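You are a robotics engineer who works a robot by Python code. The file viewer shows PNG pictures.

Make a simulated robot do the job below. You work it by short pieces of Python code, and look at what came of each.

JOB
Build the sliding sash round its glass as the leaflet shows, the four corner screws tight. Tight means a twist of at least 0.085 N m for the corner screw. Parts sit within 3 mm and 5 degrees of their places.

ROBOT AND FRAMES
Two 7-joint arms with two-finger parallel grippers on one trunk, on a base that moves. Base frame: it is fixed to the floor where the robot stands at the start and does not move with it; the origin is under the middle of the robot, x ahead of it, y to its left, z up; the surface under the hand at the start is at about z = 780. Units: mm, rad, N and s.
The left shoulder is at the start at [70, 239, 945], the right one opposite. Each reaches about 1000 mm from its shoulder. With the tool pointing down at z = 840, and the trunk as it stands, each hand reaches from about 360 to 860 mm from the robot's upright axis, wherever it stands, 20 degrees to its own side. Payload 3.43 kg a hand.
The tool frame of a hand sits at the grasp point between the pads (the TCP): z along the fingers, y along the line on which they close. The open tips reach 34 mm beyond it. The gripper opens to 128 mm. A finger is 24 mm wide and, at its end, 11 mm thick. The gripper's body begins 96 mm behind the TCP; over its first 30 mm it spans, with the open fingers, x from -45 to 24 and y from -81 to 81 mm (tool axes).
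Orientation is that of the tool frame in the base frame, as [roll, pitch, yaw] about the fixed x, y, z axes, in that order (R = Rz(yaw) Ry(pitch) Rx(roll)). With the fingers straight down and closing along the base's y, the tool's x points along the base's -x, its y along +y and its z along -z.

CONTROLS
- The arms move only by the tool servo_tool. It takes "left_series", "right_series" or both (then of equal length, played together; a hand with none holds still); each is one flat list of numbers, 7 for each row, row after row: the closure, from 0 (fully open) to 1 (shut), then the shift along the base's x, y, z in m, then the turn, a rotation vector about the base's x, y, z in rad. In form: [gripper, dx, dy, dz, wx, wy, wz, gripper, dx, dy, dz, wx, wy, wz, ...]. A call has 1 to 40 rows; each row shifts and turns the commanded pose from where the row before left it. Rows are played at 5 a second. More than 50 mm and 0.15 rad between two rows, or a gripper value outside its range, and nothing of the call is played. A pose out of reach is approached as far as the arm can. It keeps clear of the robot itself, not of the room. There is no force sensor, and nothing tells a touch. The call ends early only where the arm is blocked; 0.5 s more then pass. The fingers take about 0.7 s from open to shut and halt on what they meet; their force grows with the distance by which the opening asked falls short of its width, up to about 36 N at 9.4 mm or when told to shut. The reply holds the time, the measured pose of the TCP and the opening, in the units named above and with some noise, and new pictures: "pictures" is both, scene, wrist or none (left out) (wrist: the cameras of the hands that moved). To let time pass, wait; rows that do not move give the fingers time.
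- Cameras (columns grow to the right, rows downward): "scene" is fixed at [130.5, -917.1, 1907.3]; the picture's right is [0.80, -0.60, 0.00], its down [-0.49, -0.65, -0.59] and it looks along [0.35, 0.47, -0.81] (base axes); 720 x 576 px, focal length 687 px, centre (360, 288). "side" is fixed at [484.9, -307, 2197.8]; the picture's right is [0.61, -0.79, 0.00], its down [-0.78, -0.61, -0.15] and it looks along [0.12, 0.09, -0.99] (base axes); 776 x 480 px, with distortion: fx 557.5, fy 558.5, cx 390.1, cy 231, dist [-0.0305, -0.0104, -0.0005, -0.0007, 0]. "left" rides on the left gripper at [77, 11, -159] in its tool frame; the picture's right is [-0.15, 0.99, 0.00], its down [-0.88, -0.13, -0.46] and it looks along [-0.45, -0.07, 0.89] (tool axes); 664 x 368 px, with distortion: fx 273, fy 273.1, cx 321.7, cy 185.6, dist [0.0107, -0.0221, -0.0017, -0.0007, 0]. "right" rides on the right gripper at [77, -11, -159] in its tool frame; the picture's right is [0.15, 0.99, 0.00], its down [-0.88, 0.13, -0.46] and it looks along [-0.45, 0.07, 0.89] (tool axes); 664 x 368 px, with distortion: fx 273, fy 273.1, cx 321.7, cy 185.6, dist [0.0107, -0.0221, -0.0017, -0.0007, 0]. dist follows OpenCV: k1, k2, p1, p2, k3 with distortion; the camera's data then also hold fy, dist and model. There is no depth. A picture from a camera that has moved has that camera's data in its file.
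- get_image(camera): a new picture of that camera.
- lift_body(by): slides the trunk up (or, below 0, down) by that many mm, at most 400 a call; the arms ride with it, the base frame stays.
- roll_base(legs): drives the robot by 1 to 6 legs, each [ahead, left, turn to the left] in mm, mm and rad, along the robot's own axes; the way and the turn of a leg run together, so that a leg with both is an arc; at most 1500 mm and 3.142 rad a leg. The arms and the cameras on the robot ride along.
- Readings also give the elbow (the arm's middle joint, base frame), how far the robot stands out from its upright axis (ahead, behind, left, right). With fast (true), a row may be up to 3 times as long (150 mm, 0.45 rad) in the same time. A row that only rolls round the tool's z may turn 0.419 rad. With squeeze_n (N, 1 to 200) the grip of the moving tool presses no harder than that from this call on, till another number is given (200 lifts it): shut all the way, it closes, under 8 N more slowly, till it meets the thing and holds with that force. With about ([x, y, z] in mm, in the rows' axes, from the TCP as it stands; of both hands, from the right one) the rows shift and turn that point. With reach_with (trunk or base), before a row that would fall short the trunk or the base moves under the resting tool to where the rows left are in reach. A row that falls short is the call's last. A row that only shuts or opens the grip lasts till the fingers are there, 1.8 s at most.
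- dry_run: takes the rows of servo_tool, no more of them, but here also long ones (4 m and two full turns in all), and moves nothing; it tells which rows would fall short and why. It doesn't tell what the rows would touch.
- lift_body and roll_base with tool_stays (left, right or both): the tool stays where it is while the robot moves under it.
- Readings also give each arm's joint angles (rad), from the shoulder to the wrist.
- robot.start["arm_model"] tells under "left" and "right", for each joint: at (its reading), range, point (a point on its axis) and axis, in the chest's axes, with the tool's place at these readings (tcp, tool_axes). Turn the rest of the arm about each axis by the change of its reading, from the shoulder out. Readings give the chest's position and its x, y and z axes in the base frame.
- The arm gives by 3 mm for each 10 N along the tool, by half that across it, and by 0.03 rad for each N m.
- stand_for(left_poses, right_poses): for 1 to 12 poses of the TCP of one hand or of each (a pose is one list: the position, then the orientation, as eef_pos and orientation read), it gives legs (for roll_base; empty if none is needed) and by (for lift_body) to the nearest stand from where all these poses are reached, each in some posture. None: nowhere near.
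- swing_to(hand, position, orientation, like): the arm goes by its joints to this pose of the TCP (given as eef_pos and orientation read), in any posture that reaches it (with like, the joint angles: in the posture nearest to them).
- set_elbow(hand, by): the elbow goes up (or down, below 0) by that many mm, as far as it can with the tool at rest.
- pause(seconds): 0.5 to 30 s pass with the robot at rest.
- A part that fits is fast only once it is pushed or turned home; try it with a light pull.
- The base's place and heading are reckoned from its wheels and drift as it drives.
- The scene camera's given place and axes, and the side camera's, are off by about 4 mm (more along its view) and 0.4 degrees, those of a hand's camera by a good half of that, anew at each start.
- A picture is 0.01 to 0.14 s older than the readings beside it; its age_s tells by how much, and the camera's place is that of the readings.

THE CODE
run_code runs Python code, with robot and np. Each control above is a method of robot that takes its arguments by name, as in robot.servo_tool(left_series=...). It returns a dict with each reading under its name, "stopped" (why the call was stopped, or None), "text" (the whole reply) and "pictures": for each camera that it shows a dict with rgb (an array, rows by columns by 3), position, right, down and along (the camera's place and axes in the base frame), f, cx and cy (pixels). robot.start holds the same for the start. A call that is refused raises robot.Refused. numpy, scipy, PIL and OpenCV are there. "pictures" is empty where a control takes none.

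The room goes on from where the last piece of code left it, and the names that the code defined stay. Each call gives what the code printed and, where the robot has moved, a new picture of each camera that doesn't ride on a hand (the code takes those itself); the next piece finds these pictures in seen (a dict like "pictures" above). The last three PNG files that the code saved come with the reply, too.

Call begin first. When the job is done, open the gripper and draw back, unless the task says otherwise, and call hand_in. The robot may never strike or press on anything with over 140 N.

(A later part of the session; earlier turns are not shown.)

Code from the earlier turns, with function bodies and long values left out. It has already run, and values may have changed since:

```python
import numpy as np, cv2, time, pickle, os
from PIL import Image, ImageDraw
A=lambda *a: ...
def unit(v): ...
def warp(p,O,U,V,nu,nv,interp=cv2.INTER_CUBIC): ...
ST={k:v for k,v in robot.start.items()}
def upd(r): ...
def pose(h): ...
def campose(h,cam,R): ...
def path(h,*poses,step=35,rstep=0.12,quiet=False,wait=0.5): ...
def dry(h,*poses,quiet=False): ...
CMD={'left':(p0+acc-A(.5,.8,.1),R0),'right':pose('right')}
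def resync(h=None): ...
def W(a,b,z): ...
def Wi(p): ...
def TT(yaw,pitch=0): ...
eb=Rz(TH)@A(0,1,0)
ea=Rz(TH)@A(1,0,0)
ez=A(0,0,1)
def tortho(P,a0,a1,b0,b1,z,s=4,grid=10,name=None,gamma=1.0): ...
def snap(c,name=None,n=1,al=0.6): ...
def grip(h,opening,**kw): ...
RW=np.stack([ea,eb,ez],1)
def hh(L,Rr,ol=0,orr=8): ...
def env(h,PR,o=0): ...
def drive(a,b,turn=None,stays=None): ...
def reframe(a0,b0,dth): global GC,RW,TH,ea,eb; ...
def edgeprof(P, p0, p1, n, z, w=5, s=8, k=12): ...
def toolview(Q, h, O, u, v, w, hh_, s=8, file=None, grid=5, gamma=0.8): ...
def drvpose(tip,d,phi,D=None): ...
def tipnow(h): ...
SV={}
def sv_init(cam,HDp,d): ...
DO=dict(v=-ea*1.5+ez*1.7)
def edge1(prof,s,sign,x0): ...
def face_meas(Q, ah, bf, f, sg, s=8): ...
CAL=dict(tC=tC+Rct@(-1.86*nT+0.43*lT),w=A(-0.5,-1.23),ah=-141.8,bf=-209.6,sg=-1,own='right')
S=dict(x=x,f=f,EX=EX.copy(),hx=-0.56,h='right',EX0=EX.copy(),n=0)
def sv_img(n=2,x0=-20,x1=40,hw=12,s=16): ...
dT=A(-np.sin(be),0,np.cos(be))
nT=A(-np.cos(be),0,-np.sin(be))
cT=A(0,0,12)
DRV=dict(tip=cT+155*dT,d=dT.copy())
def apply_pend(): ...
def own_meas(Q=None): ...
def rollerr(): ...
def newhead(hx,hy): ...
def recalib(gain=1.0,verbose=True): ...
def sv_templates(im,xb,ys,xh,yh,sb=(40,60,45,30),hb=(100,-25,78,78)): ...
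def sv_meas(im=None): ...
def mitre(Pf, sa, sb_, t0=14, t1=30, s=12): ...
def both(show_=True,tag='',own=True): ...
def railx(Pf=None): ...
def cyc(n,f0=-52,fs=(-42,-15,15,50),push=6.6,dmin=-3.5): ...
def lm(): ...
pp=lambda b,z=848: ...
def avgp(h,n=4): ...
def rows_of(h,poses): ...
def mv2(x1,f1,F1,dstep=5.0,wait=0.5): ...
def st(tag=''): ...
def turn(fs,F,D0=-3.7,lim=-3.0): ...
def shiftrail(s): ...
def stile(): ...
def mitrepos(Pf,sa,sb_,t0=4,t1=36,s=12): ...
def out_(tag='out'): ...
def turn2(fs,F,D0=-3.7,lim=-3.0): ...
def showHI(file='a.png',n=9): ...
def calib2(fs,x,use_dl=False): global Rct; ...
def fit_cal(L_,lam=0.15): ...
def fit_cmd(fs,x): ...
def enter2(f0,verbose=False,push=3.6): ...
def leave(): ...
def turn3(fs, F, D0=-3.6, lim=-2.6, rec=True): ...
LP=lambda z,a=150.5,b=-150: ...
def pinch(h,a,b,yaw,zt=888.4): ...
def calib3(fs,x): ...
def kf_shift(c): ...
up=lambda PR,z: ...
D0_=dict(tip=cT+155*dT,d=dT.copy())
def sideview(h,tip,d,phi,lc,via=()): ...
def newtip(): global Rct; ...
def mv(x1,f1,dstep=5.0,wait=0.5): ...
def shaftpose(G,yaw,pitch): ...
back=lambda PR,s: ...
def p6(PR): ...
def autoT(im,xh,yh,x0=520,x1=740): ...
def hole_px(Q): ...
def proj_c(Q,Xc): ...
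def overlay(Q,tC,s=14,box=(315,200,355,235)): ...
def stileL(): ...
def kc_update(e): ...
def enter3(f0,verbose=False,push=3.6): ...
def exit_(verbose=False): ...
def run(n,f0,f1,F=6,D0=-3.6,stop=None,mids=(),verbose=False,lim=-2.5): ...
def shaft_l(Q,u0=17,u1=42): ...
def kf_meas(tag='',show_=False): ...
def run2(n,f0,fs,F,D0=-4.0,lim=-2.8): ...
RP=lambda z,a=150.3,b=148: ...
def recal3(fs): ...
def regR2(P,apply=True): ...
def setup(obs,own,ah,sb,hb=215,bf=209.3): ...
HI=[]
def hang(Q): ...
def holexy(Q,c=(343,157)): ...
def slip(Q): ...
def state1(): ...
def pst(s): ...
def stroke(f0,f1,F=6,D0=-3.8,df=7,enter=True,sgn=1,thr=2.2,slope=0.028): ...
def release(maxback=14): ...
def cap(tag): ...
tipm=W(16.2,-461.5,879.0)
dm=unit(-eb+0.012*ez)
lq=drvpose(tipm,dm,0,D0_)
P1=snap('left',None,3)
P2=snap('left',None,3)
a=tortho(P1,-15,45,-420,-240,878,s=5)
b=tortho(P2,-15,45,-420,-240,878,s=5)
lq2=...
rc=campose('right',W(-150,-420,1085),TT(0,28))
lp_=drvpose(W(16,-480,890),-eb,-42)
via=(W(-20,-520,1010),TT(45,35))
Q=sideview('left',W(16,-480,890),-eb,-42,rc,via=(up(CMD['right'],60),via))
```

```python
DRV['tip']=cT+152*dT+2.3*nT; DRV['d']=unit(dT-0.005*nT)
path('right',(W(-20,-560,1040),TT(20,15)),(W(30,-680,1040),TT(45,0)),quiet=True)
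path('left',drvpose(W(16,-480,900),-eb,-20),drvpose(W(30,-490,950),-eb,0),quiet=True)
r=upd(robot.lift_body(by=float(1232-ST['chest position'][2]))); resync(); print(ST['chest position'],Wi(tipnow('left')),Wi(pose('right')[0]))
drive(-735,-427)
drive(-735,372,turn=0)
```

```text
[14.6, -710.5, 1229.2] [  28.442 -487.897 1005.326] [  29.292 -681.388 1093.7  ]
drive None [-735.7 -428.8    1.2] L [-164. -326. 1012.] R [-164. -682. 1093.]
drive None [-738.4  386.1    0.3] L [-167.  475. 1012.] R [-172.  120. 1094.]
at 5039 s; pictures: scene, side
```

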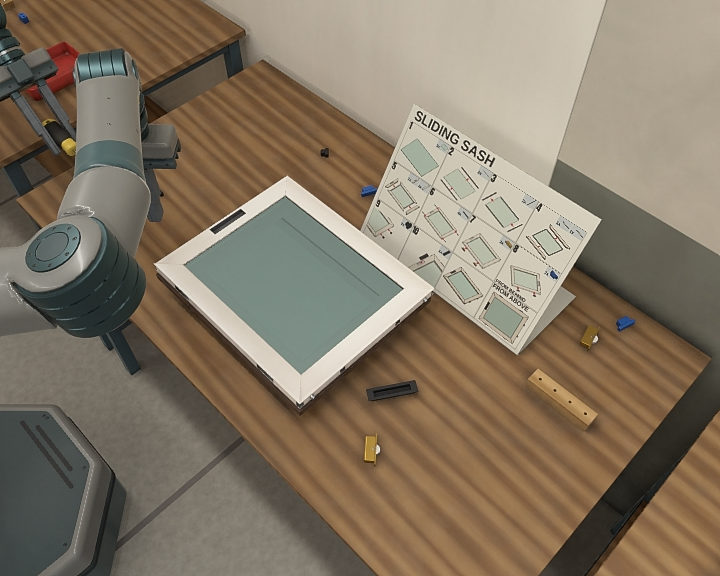

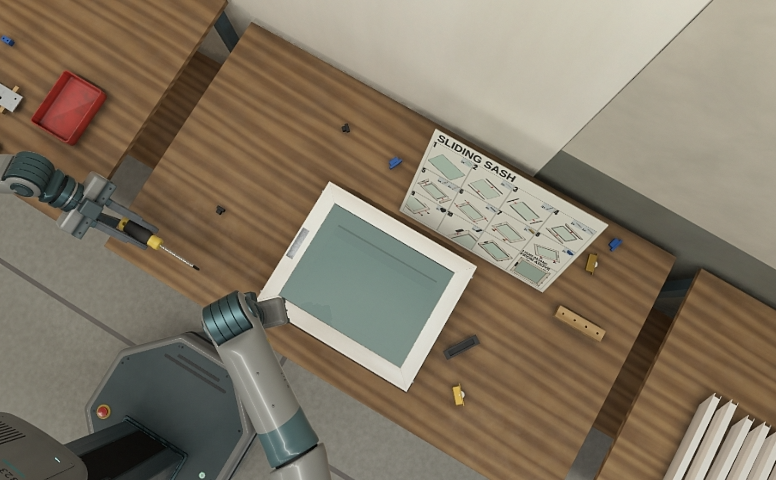

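```python
rc=campose('right',W(0,120,1160),TT(90,-5)); print(dry('right',rc))
path('right',rc,quiet=True)
P=snap('right',None,3)
def regL2(P):
    E=np.vstack([edgeprof(P,(-120,209.6),(-55,209.6),(0,1),858.2,w=16,k=6),edgeprof(P,(55,209.6),(120,209.6),(0,1),858.2,w=16,k=6)]); c=np.polyfit(E[:,0],E[:,1],1)
    N=edgeprof(P,(-170,190),(-170,100),(-1,0),858.2,w=14); print(c,np.std(E[:,1]-np.polyval(c,E[:,0])),N[:,0].mean()); return c,N[:,0].mean()
c,N=regL2(P)
tortho(P,-200,200,0,260,858.2,s=3,grid=20,name='a.png')
```

```text
3 rows: every row is in reach
True
[  0.002 206.988] 0.043092344590508244 -176.47578377016694
at 5043 s; pictures: scene, side, a.png
```

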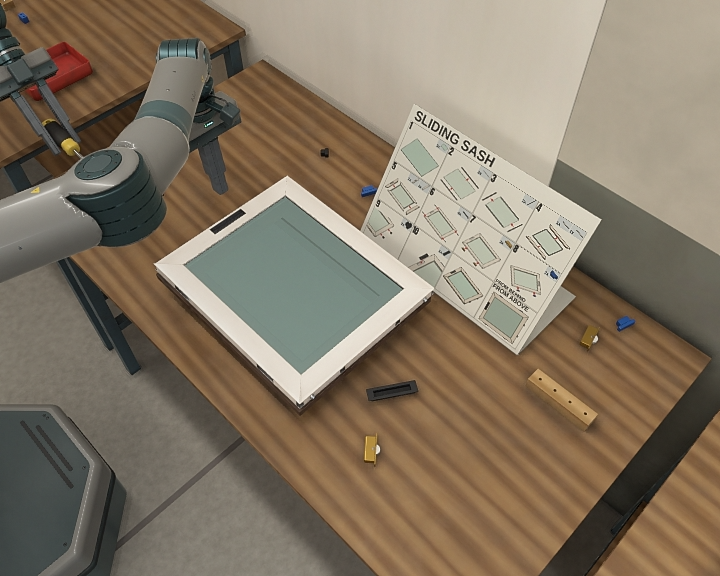

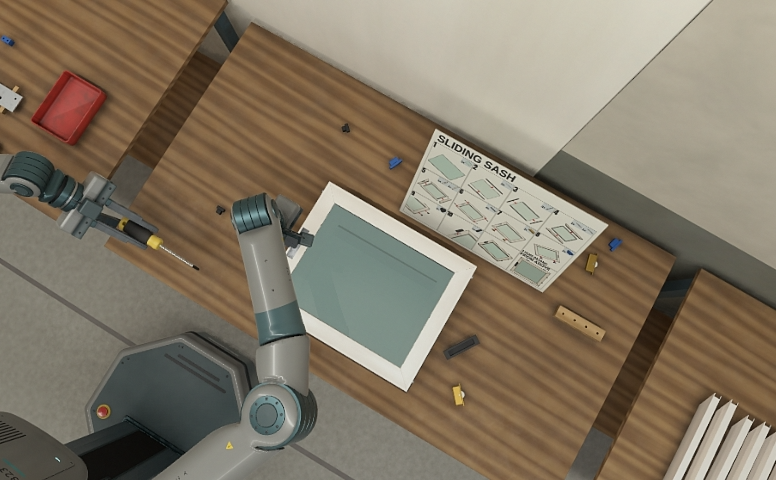

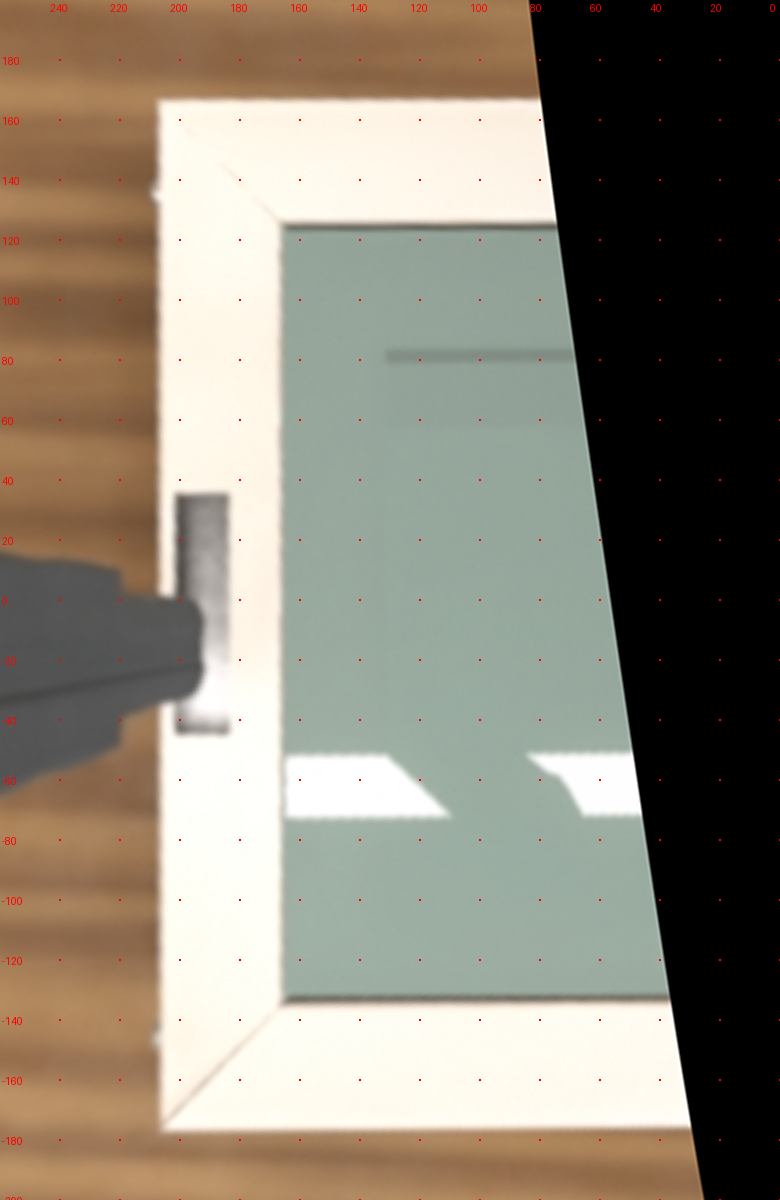

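```python
reframe(-4.7,-3.0,np.degrees(c[0]))
hv=(W(-150.5,148,900),TT(-90))
print(dry('right',(W(-60,120,1010),TT(45)),(W(-100,120,1000),TT(0)),(W(-130,135,985),TT(-45)),up(hv,70),hv))
path('right',(W(-60,120,1010),TT(45)),(W(-100,120,1000),TT(0)),(W(-130,135,985),TT(-45)),up(hv,70),quiet=True)
path('right',hv,quiet=True,step=20)
print(avgp('right',2))
P=snap('right',None,3)
tortho(P,-200,-100,110,240,858.2,s=7,grid=10,name='a.png')
```

```text
GC [ 494.438 -232.161    0.   ] TH 6.4208808031523334
9 rows: every row is in reach
True
[-151.16  146.89  900.6 ]
at 5052 s; pictures: scene, side, a.png
```

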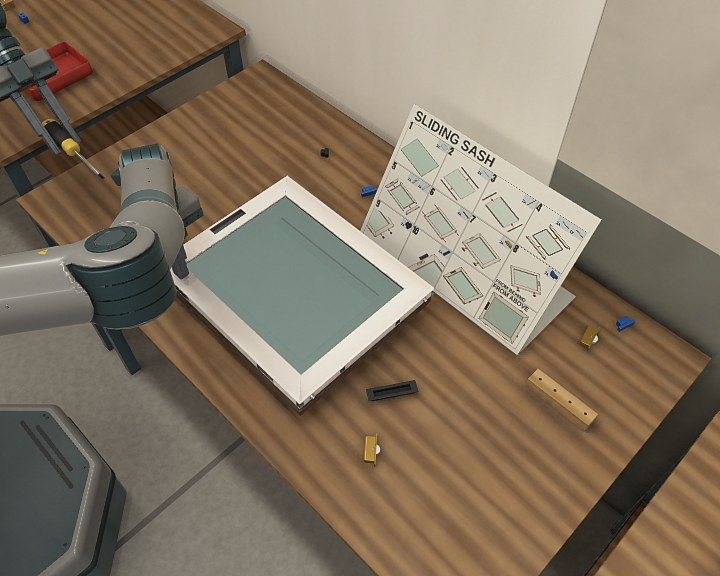

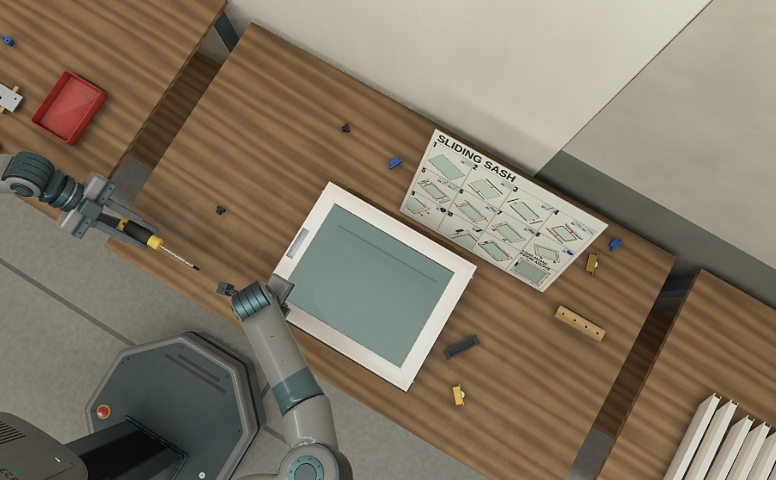

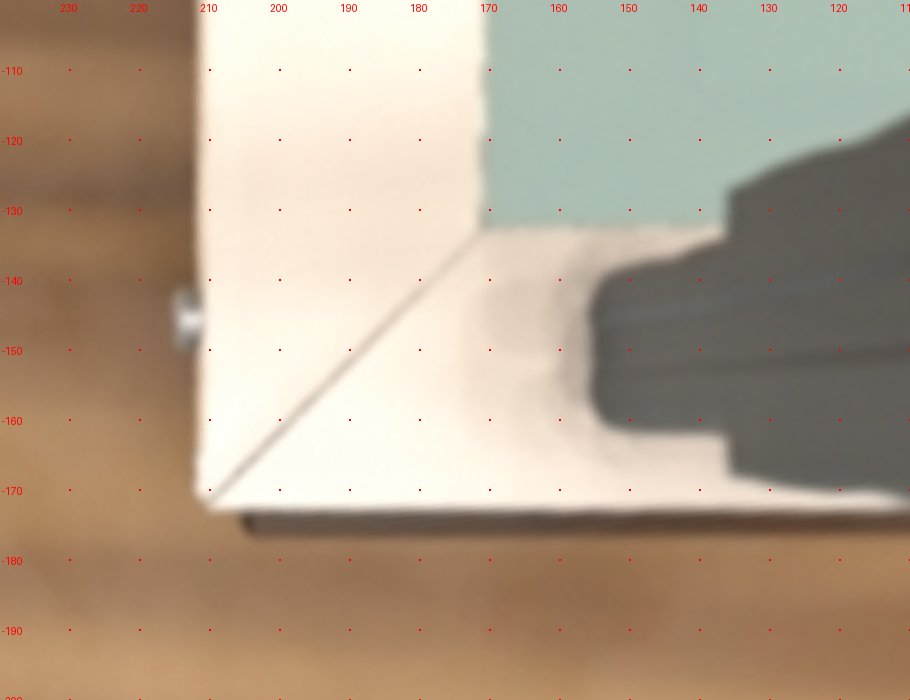

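```python
CAL['own']='left'; CAL['hc']=320
newtip()
print(Wi(tipnow('left')), dry('left',drvpose(W(-142,260,874),-eb,0)))
im=setup('right','left',-142.8,1,hb=215.5,bf=209.8)
Image.fromarray(im).save('a.png')
Q=snap('left',None,2); overlay(Q,CAL['tC'],s=10,box=(295,190,375,260)).save('b.png')
print(own_meas(Q),hole_px(Q),shaft_l(Q),face_meas(Q,CAL['ah'],CAL['bf'],0,CAL['sg']))
```

```text
2 rows: every row is in reach
[-164.795  318.672 1006.286] True
[ 1.6   -2.913] [183.84 320.45   0.38] (-0.23648236839533743, 31.425830841064453) (array([-144.268,  840.89 ,  861.465]), 46.5721435546875, array([[840.942,  61.664, 858.173,  23.594],
       [840.89 ,  64.873, 863.358,  41.023]]))
at 5057 s; pictures: scene, side, a.png, b.png
```

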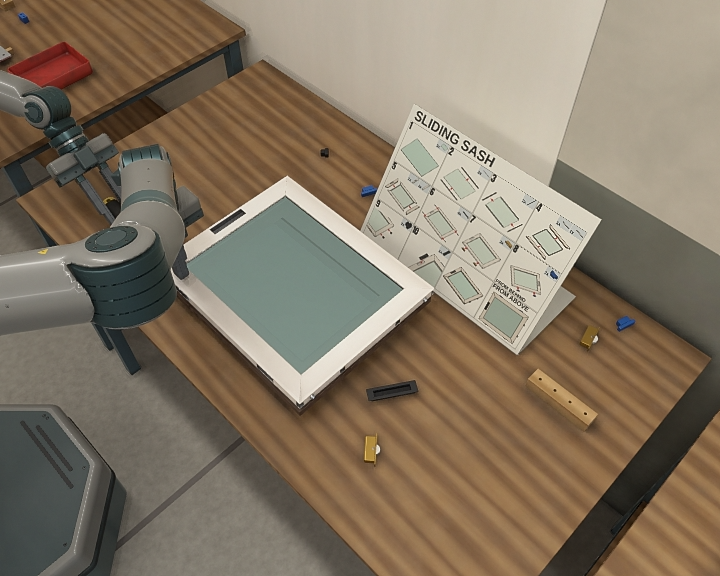

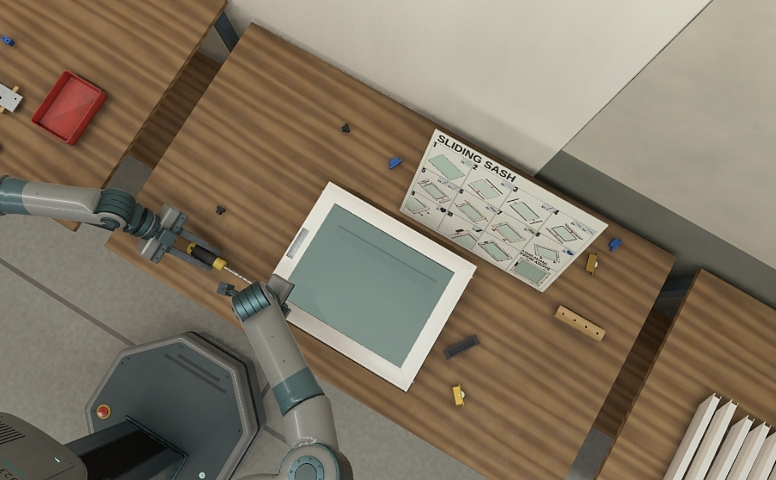

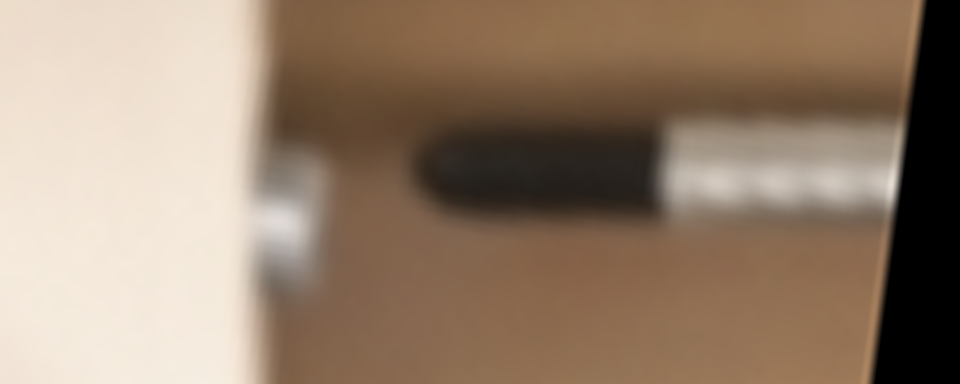

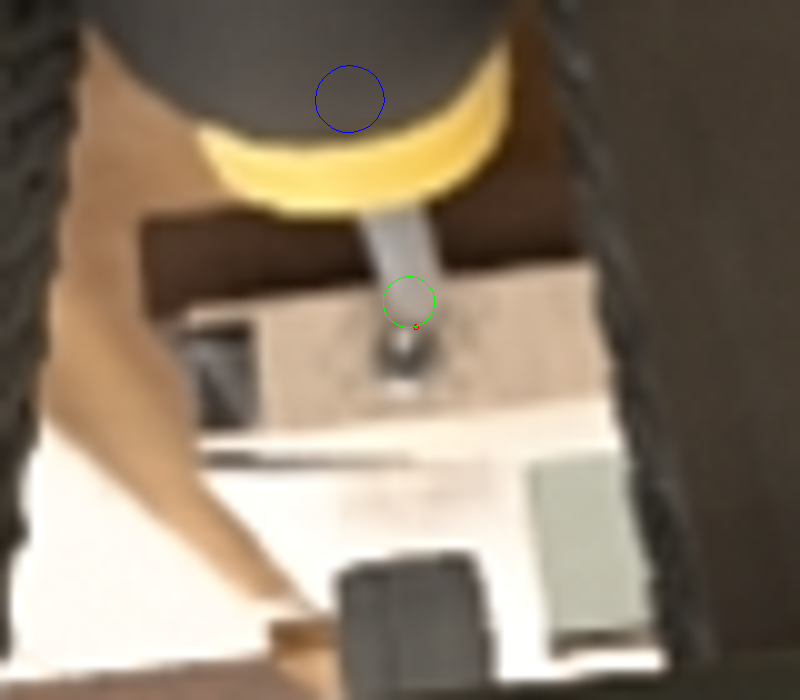

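```python
def face_meas(Q,ah,bf,f,sg,s=8):
    def im(a0,a1,z0,z1): return warp(Q,W(a0,bf,z0),sg*ea/s,ez/s,int(abs(a1-a0)*s),int((z1-z0)*s)).astype(float).mean(2)
    e,ce=edge1(im(ah+sg*13,ah+sg*25,848,855).mean(0),s,-1,13)
    zs=[]
    for o in (-17,9):
        g=im(ah+sg*o,ah+sg*(o+8),834,865).mean(1)
        zb,cb=edge1(g[:13*s],s,1,834); zt,ct=edge1(g[18*s:int(27.3*s)],s,1,852); zs.append((zb,cb,zt,ct))
    zs=np.array(zs); k=zs[:,1].argmax(); zb=zs[k,0]; zt=np.average(zs[:,2],weights=zs[:,3])
    return A(ah+sg*(e-19.2),zb,zt),ce,zs
print(face_meas(Q,CAL['ah'],CAL['bf'],0,CAL['sg']),own_meas(Q))
autoT(im,326,222,x0=580)
recal3([-43,-10,22,55])
print(S['hx'],DRV,CAL['w'],DO['v'])
```

```text
(array([-144.268,  840.89 ,  858.102]), 46.5721435546875, array([[840.942,  61.664, 858.173,  23.594],
       [840.89 ,  64.873, 858.048,  31.163]])) [ 1.6   -1.232]
661 167
(array([5.21, 1.56, 1.  ]), array([ 0.38, -1.88,  1.  ]))
-43 [ 1.1 -0.8] [3.  2.1 0. ] [-144.5  840.6  857.7] 54 [64. 19.  9. 33.]
-10 [ 1.2 -1.2] [3.6 3.  0. ] [-144.   840.8  858. ] 56 [63. 30. 68. 34.]
22 [ 1.6 -1. ] [3.4 3.7 0. ] [-144.2  840.9  858.1] 46 [70. 24. 72. 25.]
55 [ 1.6 -0.7] [3.6 3.4 0. ] [-143.8  840.   857.2] 50 [14. 18. 67. 32.]
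[[-0.4 18.2]
 [-0.4 27.1]
 [-0.6 33.4]
 [-1.  34.8]]
cam dn,dl,wa [-0.688 -0.159  0.722] [-0.25 -0.61 -0.56 -0.21 -0.48  1.08]
dn,wa [-0.651  1.26 ]
cal 55 own [ 4.  -0.9] v 3.7 depth 2.46 push -0.5 head 0.38 mitre 0.6  q 0.99 1.00 [183.69 323.38]
cal 22 own [ 3.5 -1.1] v 3.6 depth 1.90 push -1.0 head 0.44 mitre 0.32  q 1.00 1.00 [183.81 319.36]
cal -10 own [ 3.2 -1.9] v 3.2 depth 1.59 push -1.3 head 0.50 mitre 0.61  q 1.00 1.00 [183.1 318.9]
cal -43 own [ 3.  -0.1] v 2.4 depth 1.90 push -0.8 head 0.69 mitre 0.58  q 0.99 1.00 [183.48 320.56]
cmd a,z,n,l [ 3.459 -0.229 -0.939  0.268] [0.197 0.489] ax -0.915
0.38 {'tip': array([-112.316,    0.314,  115.772]), 'd': array([-0.728,  0.   ,  0.686])} [ 1.26 -0.63] [-3.437 -0.387  0.229]
at 5072 s; pictures: scene, side
```

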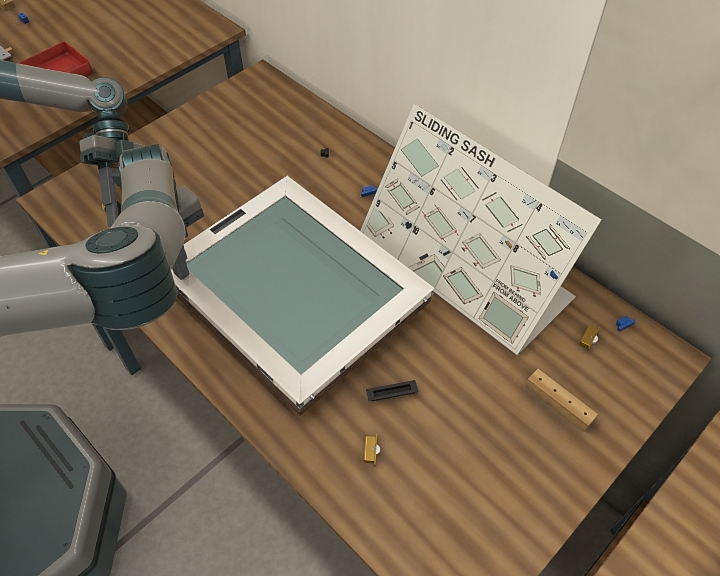

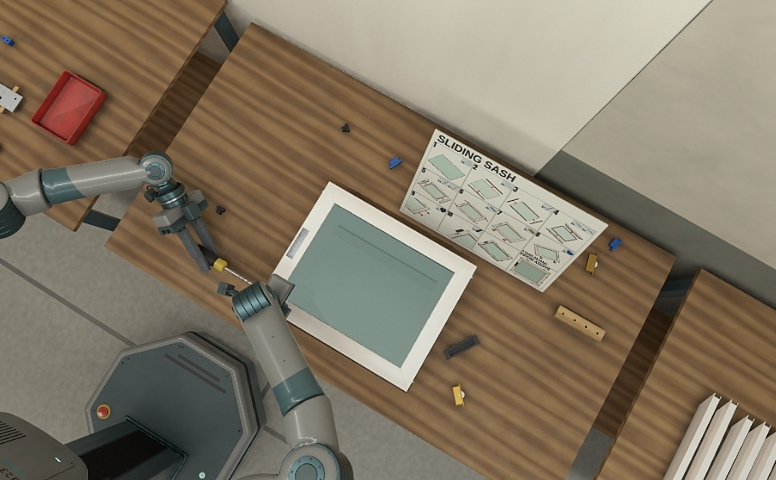

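```python
def stroke(f0,f1,F=5,D0=-3.8,df=4,enter=True,thr=0.7):
    if enter and not enter3(f0): return 'noentry'
    if enter: print('ent',S['ent'])
    mv(S['hx']+D0-S['ox']-F/2.6,S['f']); s0=state1(); pst(s0); S['log']=[s0]
    while S['f']<f1-0.1:
        mv(S['x'],min(f1,S['f']+df),dstep=2.1); s=state1(); pst(s); S['log'].append(s); S['hx']=s['hx']
        if s['op']-s0['op']>0.45 or s['re']>thr: return 'stall?'
        if s['dp']>-2.3 and s['f']>f0+30: return 'rose'
    return 'end'
def release(maxback=10):
    f00=S['f']; mv(S['hx']-1.6-S['ox'],S['f']); s=state1(); pst(s)
    while s['dp']<-2.6 and f00-S['f']<maxback:
        mv(S['x'],S['f']-1.0); s=state1(); pst(s)
    if s['dp']<-2.6: return False
    S['hx']=s['hx']; e=exit_(True); return True
print(stroke(-43,55))
```

```text
ent (0, 0, -3.6)
f -43.0 dp -3.79 hx -0.06 mg 0.63 hc 320.7 hr 183.6 re -0.23 op 31.4 push 1.4
f -39.0 dp -3.85 hx  0.12 mg 0.59 hc 320.6 hr 183.4 re -0.06 op 31.4 push 1.5
f -35.0 dp -3.73 hx -0.06 mg 0.62 hc 320.7 hr 183.4 re  0.23 op 31.4 push 1.4
f -31.0 dp -3.67 hx -0.12 mg 0.37 hc 320.4 hr 183.4 re  0.04 op 31.4 push 1.4
f -27.0 dp -3.79 hx -0.06 mg 0.66 hc 320.0 hr 183.2 re  0.05 op 31.4 push 1.4
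f -23.0 dp -3.79 hx -0.19 mg 0.61 hc 319.8 hr 183.1 re  0.30 op 31.4 push 1.2
f -19.0 dp -3.79 hx -0.12 mg 0.71 hc 319.5 hr 183.1 re  0.26 op 31.4 push 1.3
f -15.0 dp -3.85 hx -0.19 mg 0.69 hc 319.5 hr 182.7 re  0.17 op 31.4 push 1.2
f -11.0 dp -3.97 hx -0.19 mg 0.66 hc 319.3 hr 182.6 re  0.10 op 31.4 push 1.1
f  -7.0 dp -3.98 hx -0.12 mg 0.64 hc 319.0 hr 182.8 re  0.11 op 31.4 push 1.1
f  -3.0 dp -3.92 hx -0.31 mg 0.60 hc 319.9 hr 183.1 re  0.16 op 31.4 push 1.0
f   1.0 dp -3.79 hx -0.06 mg 0.55 hc 320.3 hr 183.2 re  0.18 op 31.4 push 1.4
f   5.0 dp -3.85 hx -0.06 mg 0.49 hc 320.0 hr 183.1 re  0.12 op 31.4 push 1.3
f   9.0 dp -4.04 hx -0.25 mg 0.53 hc 319.9 hr 183.1 re  0.06 op 31.4 push 0.9
f  13.0 dp -3.97 hx -0.19 mg 0.58 hc 319.7 hr 183.1 re  0.09 op 31.4 push 1.1
f  17.0 dp -3.92 hx -0.06 mg 0.56 hc 319.4 hr 183.2 re -0.06 op 31.4 push 1.2
f  21.0 dp -3.86 hx -0.12 mg 0.55 hc 319.6 hr 183.3 re  0.01 op 31.4 push 1.2
f  25.0 dp -3.79 hx  0.00 mg 0.57 hc 319.8 hr 183.5 re  0.04 op 31.4 push 1.4
f  29.0 dp -3.86 hx -0.12 mg 0.50 hc 320.0 hr 183.5 re  0.06 op 31.4 push 1.2
f  33.0 dp -3.79 hx -0.12 mg 0.47 hc 320.8 hr 183.6 re -0.07 op 31.4 push 1.3
f  37.0 dp -3.79 hx -0.19 mg 0.43 hc 321.8 hr 183.5 re -0.02 op 31.4 push 1.2
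f  41.0 dp -3.72 hx -0.19 mg 0.48 hc 322.2 hr 183.4 re -0.06 op 31.4 push 1.3
f  45.0 dp -3.79 hx -0.12 mg 0.52 hc 322.1 hr 183.4 re -0.06 op 31.4 push 1.3
f  49.0 dp -3.79 hx -0.19 mg 0.50 hc 322.1 hr 183.4 re -0.17 op 31.4 push 1.2
f  53.0 dp -3.66 hx  0.00 mg 0.52 hc 323.5 hr 183.5 re -0.16 op 31.4 push 1.6
f  55.0 dp -3.54 hx -0.06 mg 0.56 hc 323.0 hr 183.4 re -0.03 op 31.4 push 1.6
end
at 5109 s; pictures: scene, side
```

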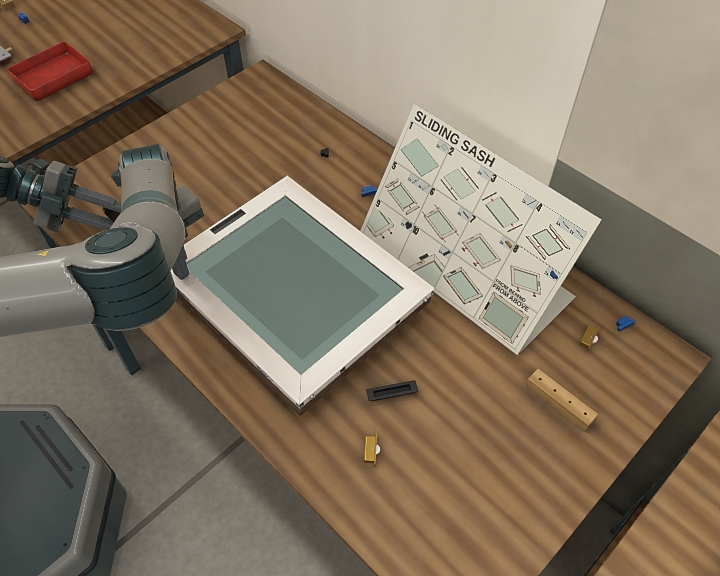

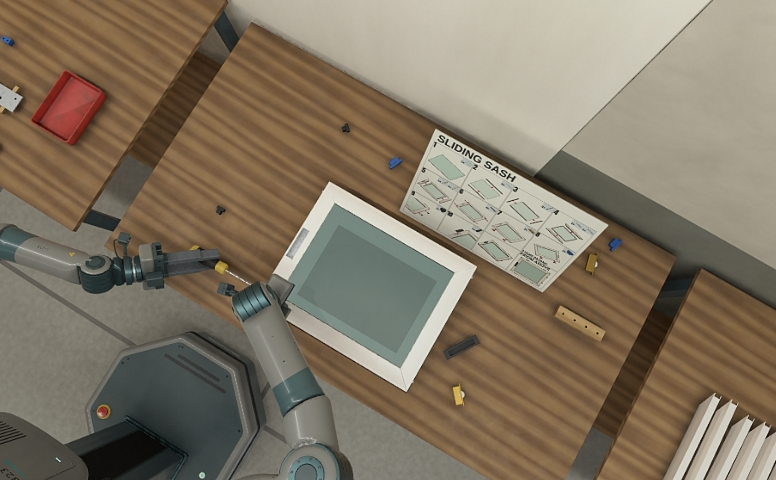

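```python
print(release()); print(stroke(-43,55))
```

```text
f  55.0 dp  0.34 hx -0.19 mg 0.57 hc 323.6 hr 183.5 re -0.21 op 31.4 push 1.8
out own [-1.3  1.3] v -1.2 r 0.2 sl -0.3 (32) dp 3.9 tot [-0.3  0.1 -0.1]
True
ent (0, 0, -1.9)
f -43.0 dp -3.79 hx -0.31 mg 0.37 hc 320.7 hr 183.4 re -0.10 op 31.4 push 1.9
f -39.0 dp -3.98 hx -0.50 mg 0.59 hc 321.0 hr 183.3 re -0.02 op 31.4 push 1.6
f -35.0 dp -3.92 hx -0.56 mg 0.57 hc 321.2 hr 183.2 re  0.08 op 31.3 push 1.6
f -31.0 dp -3.98 hx -0.50 mg 0.43 hc 320.3 hr 183.1 re  0.01 op 31.3 push 1.6
f -27.0 dp -3.98 hx -0.50 mg 0.13 hc 320.4 hr 183.1 re  0.20 op 31.3 push 1.6
f -23.0 dp -3.92 hx -0.62 mg 0.43 hc 319.7 hr 183.0 re -0.01 op 31.3 push 1.5
f -19.0 dp -3.91 hx -0.38 mg 0.36 hc 319.4 hr 183.0 re  0.24 op 31.3 push 1.7
f -15.0 dp -3.91 hx -0.50 mg 0.25 hc 319.5 hr 182.6 re  0.11 op 31.3 push 1.6
f -11.0 dp -3.98 hx -0.50 mg 0.18 hc 319.3 hr 182.7 re -0.10 op 31.3 push 1.6
f  -7.0 dp -4.10 hx -0.38 mg 0.19 hc 318.9 hr 182.8 re  0.15 op 31.3 push 1.6
f  -3.0 dp -3.91 hx -0.50 mg 0.12 hc 320.2 hr 183.0 re -0.15 op 31.3 push 1.6
f   1.0 dp -3.85 hx -0.50 mg 0.14 hc 320.8 hr 183.0 re  0.06 op 31.3 push 1.7
f   5.0 dp -3.85 hx -0.75 mg 0.08 hc 320.2 hr 182.9 re -0.04 op 31.3 push 1.4
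f   9.0 dp -3.91 hx -0.50 mg 0.44 hc 319.9 hr 182.9 re  0.28 op 31.3 push 1.6
f  13.0 dp -3.60 hx -1.00 mg 0.81 hc 319.9 hr 182.9 re  0.85 op 31.3 push 1.4
stall?
at 5138 s; pictures: scene, side
```

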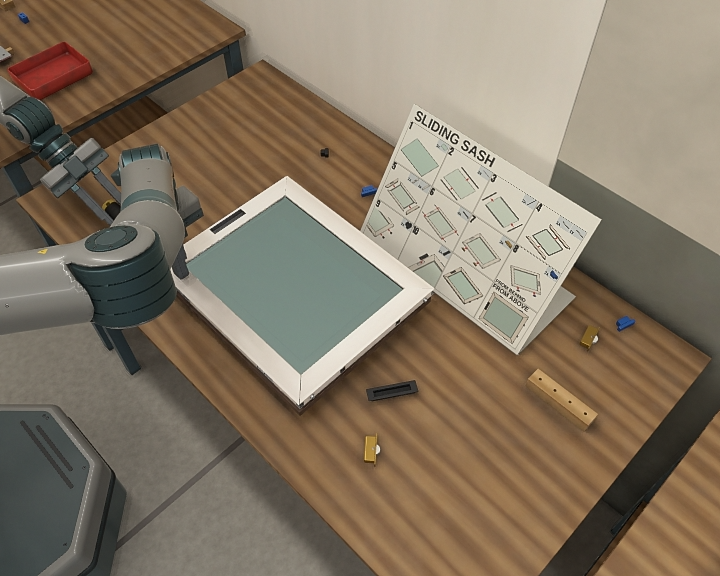

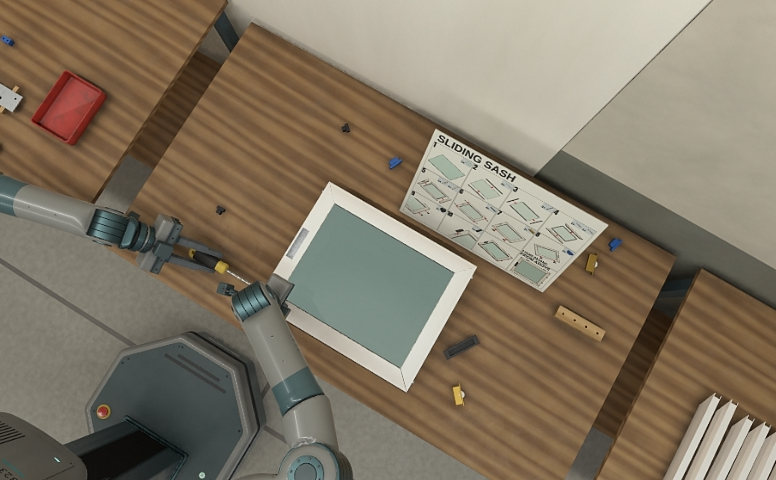

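```python
Pa=snap('right',None,3)
mv(S['x'],S['f']+1.5); s=state1(); pst(s); S['hx']=s['hx']
print(release())
Pb=snap('right',None,3)
Image.fromarray(np.hstack([np.array(tortho(P_,-185,-115,150,230,858.2,s=7,grid=10)) for P_ in (Pa,Pb)])).save('a.png')
```

```text
f  14.5 dp -3.67 hx -1.06 mg 1.01 hc 319.7 hr 182.8 re  1.00 op 31.3 push 1.3
f  14.5 dp -3.73 hx -0.25 mg 1.22 hc 319.4 hr 182.9 re  0.86 op 31.3 push -1.3
f  13.5 dp -3.42 hx  0.38 mg 1.20 hc 319.6 hr 182.8 re  0.48 op 31.3 push -0.4
f  12.5 dp -3.48 hx  0.69 mg 1.01 hc 319.6 hr 182.8 re  0.16 op 31.3 push -0.1
f  11.5 dp -3.48 hx  0.88 mg 1.04 hc 319.8 hr 182.8 re  0.20 op 31.3 push 0.1
f  10.5 dp -3.48 hx  0.88 mg 0.91 hc 319.6 hr 182.8 re  0.07 op 31.3 push 0.1
f   9.5 dp -3.35 hx  1.06 mg 0.87 hc 319.8 hr 182.8 re -0.11 op 31.3 push 0.4
f   8.5 dp -3.16 hx  1.00 mg 0.71 hc 320.0 hr 182.9 re  0.11 op 31.3 push 0.5
f   7.5 dp -3.16 hx  1.00 mg 0.63 hc 319.6 hr 182.8 re -0.23 op 31.3 push 0.5
f   6.5 dp -3.16 hx  1.12 mg 0.61 hc 319.9 hr 182.8 re -0.41 op 31.3 push 0.6
f   5.5 dp -3.16 hx  1.06 mg 0.67 hc 320.0 hr 182.9 re -0.54 op 31.3 push 0.6
f   4.5 dp -2.29 hx  0.75 mg 0.52 hc 319.8 hr 182.8 re -0.47 op 31.3 push 1.1
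out own [ 0.3 -0.1] v 0.3 r 0.1 sl 0.5 (28) dp 2.6 tot [-0.4  0.5 -0. ]
True
at 5157 s; pictures: scene, side, a.png
```

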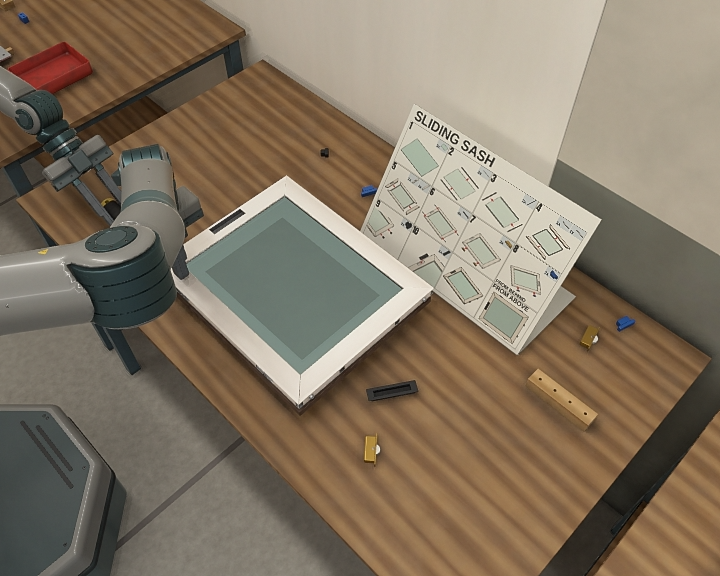

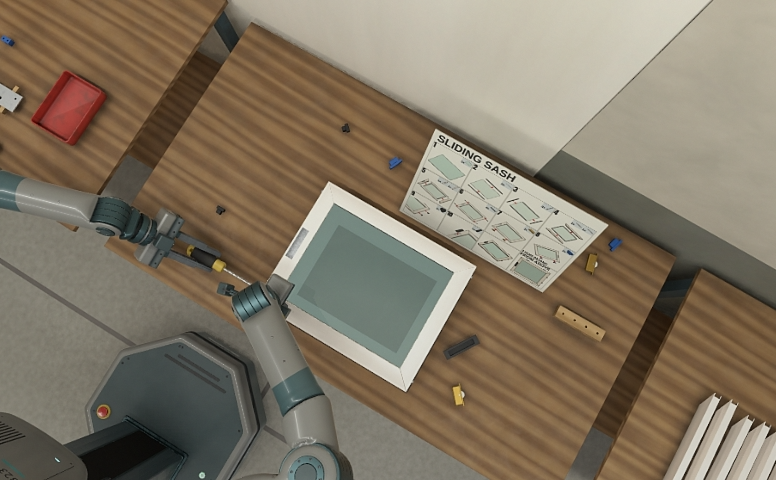

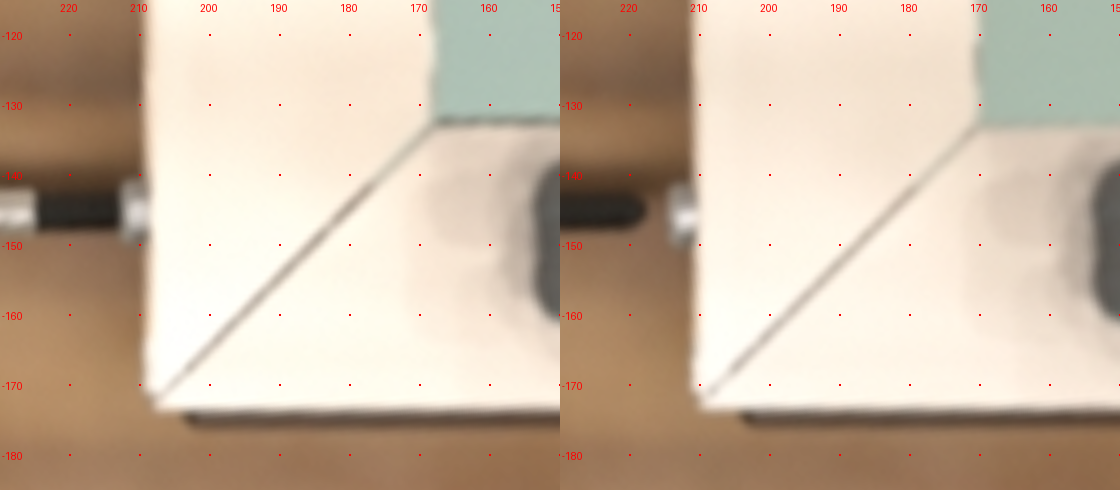

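```python
mv(12,0)
def holddown(h,a,b,yaw,F=15):
    z=897.
    for i in range(10):
        path(h,(W(a,b,z),TT(yaw)),quiet=True,step=4); p=avgp(h,2); print(z,p)
        if p[2]-z>F*0.3+0.3: break
        z-=2.5 if p[2]-z<1.5 else 1.5
holddown('right',-152,148,-90)
def resetup(obs,own,ah,sb,hb,bf):
    w0=CAL['w'].copy(); v0=DO['v'].copy()
    sv_init(obs,W(ah,sb*hb,849),-sb*eb.copy()); S.update(EX=np.zeros(3),EX0=np.zeros(3),n=0,ox=0,h=own)
    mv(7,0); return sv_img(3)
im=resetup('right','left',-142.8,1,215.5,209.8); Image.fromarray(im).save('a.png')
```

```text
897.0 [-151.99  146.68  898.  ]
894.5 [-152.87  146.93  894.9 ]
892.0 [-152.29  147.11  894.2 ]
890.5 [-153.8   147.08  892.8 ]
889.0 [-153.75  147.08  892.6 ]
887.5 [-153.66  147.07  892.5 ]
at 5173 s; pictures: scene, side, a.png
```

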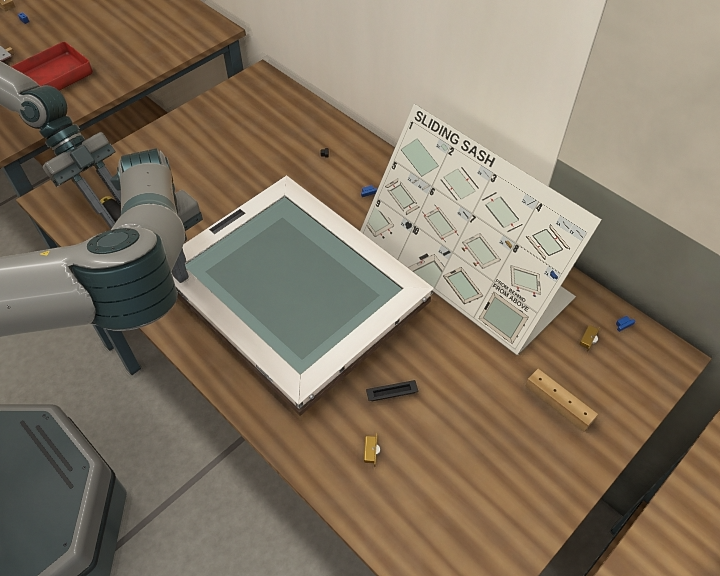

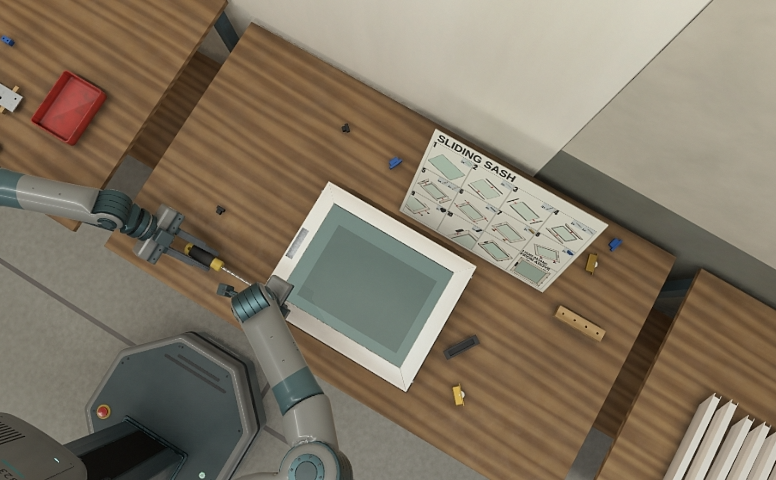

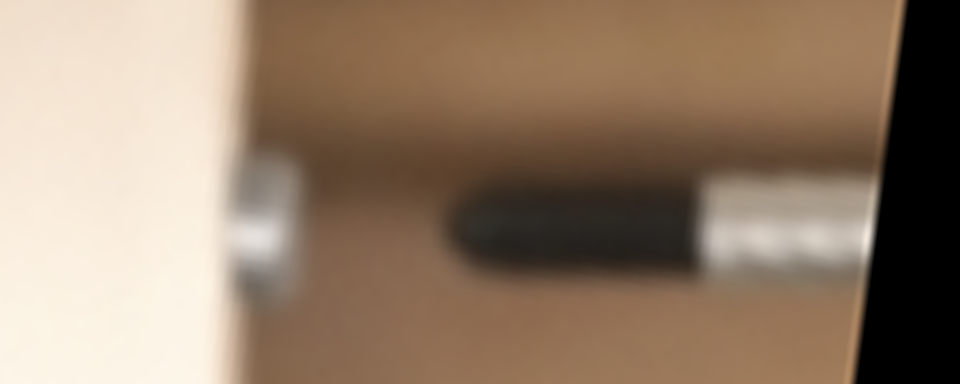

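```python
autoT(im,303,229,x0=610)
HI.clear()
print(stroke(4.5,30,df=2,thr=0.85))
Image.fromarray(SV['last']).save('a.png')
```

```text
700 225
(array([ 7.65, -2.06,  1.  ]), array([-1.06, -2.31,  1.  ]))
ent (0, 2, -3.0)
f   4.5 dp -3.29 hx -1.12 mg 0.19 hc 319.9 hr 182.8 re -0.14 op 31.3 push 2.4
f   6.5 dp -3.36 hx -1.12 mg 0.35 hc 319.8 hr 182.8 re  0.26 op 31.3 push 2.4
f   8.5 dp -3.23 hx -1.12 mg 0.47 hc 319.7 hr 182.8 re  0.63 op 31.3 push 2.5
f  10.5 dp -3.11 hx -1.12 mg 0.61 hc 319.7 hr 182.8 re  0.54 op 31.3 push 2.6
f  12.5 dp -2.79 hx -1.12 mg 0.34 hc 319.7 hr 182.8 re -0.28 op 31.3 push 2.9
f  14.5 dp -2.79 hx -1.12 mg 0.36 hc 319.8 hr 182.9 re -0.13 op 31.3 push 2.9
f  16.5 dp -2.79 hx -1.12 mg 0.36 hc 319.3 hr 182.9 re -0.33 op 31.3 push 2.9
f  18.5 dp -2.72 hx -1.19 mg 0.36 hc 319.4 hr 182.9 re  0.05 op 31.3 push 2.9
f  20.5 dp -2.72 hx -1.19 mg 0.34 hc 319.6 hr 183.0 re -0.24 op 31.3 push 2.9
f  22.5 dp -2.72 hx -1.19 mg 0.35 hc 319.9 hr 183.0 re -0.24 op 31.3 push 2.9
f  24.5 dp -2.79 hx -1.19 mg 0.36 hc 320.0 hr 183.0 re -0.15 op 31.3 push 2.9
f  26.5 dp -2.85 hx -1.19 mg 0.33 hc 320.1 hr 183.0 re -0.18 op 31.3 push 2.8
f  28.5 dp -2.85 hx -1.19 mg 0.36 hc 320.2 hr 183.0 re -0.26 op 31.3 push 2.8
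f  30.0 dp -2.85 hx -1.19 mg 0.37 hc 320.4 hr 183.0 re -0.09 op 31.3 push 2.8
end
at 5194 s; pictures: scene, side, a.png
```

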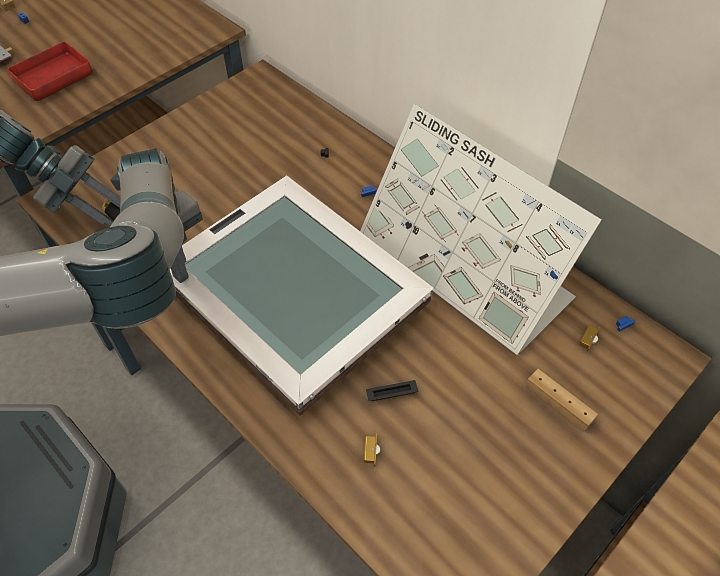

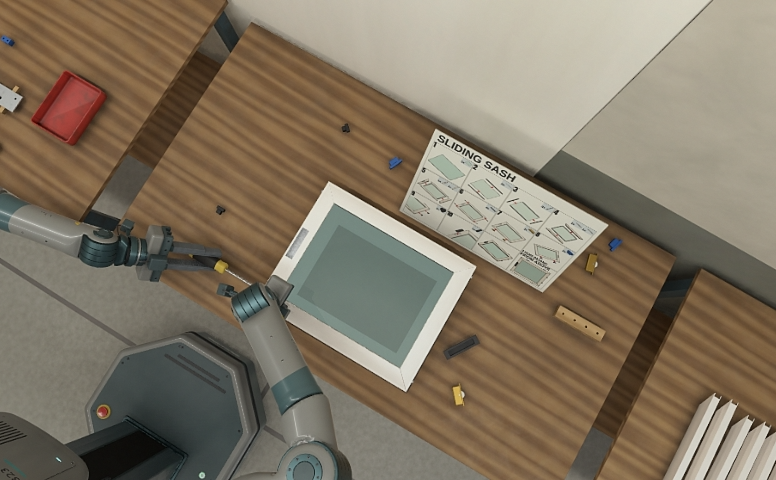

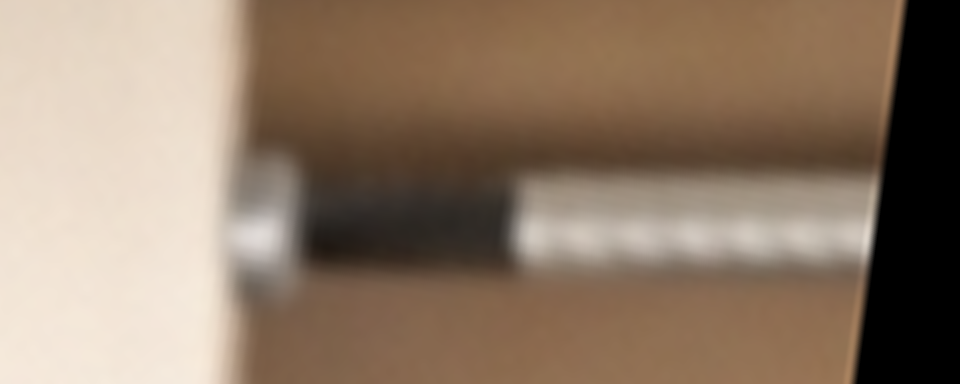

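```python
HI.clear(); cap('30')
while S['f']>1:
    mv(S['x'],S['f']-3 if S['f']>14 else S['f']-1.5,dstep=2.1); s=state1(); pst(s); cap('%.0f'%S['f'])
    if s['dp']<-3.2: break
showHI('a.png',n=6)
```

```text
f  27.0 dp -2.85 hx -1.19 mg 0.37 hc 320.2 hr 183.1 re -0.34 op 31.3 push 2.8
f  24.0 dp -2.85 hx -1.19 mg 0.27 hc 320.0 hr 183.0 re -0.42 op 31.3 push 2.8
f  21.0 dp -2.85 hx -1.19 mg 0.33 hc 319.6 hr 183.0 re -0.05 op 31.3 push 2.8
f  18.0 dp -2.85 hx -1.19 mg 0.28 hc 319.4 hr 182.9 re -0.25 op 31.3 push 2.8
f  15.0 dp -2.79 hx -1.19 mg 0.34 hc 319.4 hr 183.0 re -0.65 op 31.3 push 2.9
f  12.0 dp -2.85 hx -1.19 mg 0.32 hc 319.8 hr 182.9 re -0.34 op 31.3 push 2.8
f  10.5 dp -2.85 hx -1.19 mg 0.33 hc 319.7 hr 182.8 re -0.29 op 31.3 push 2.8
f   9.0 dp -2.91 hx -1.19 mg 0.33 hc 319.7 hr 182.8 re -0.38 op 31.3 push 2.7
f   7.5 dp -2.97 hx -1.19 mg 0.34 hc 319.8 hr 182.8 re -0.28 op 31.3 push 2.7
f   6.0 dp -3.04 hx -1.19 mg 0.33 hc 319.9 hr 182.9 re -0.33 op 31.3 push 2.6
f   4.5 dp -3.47 hx -1.19 mg 0.31 hc 319.9 hr 182.8 re -0.29 op 31.3 push 2.2
at 5208 s; pictures: scene, side, a.png
```

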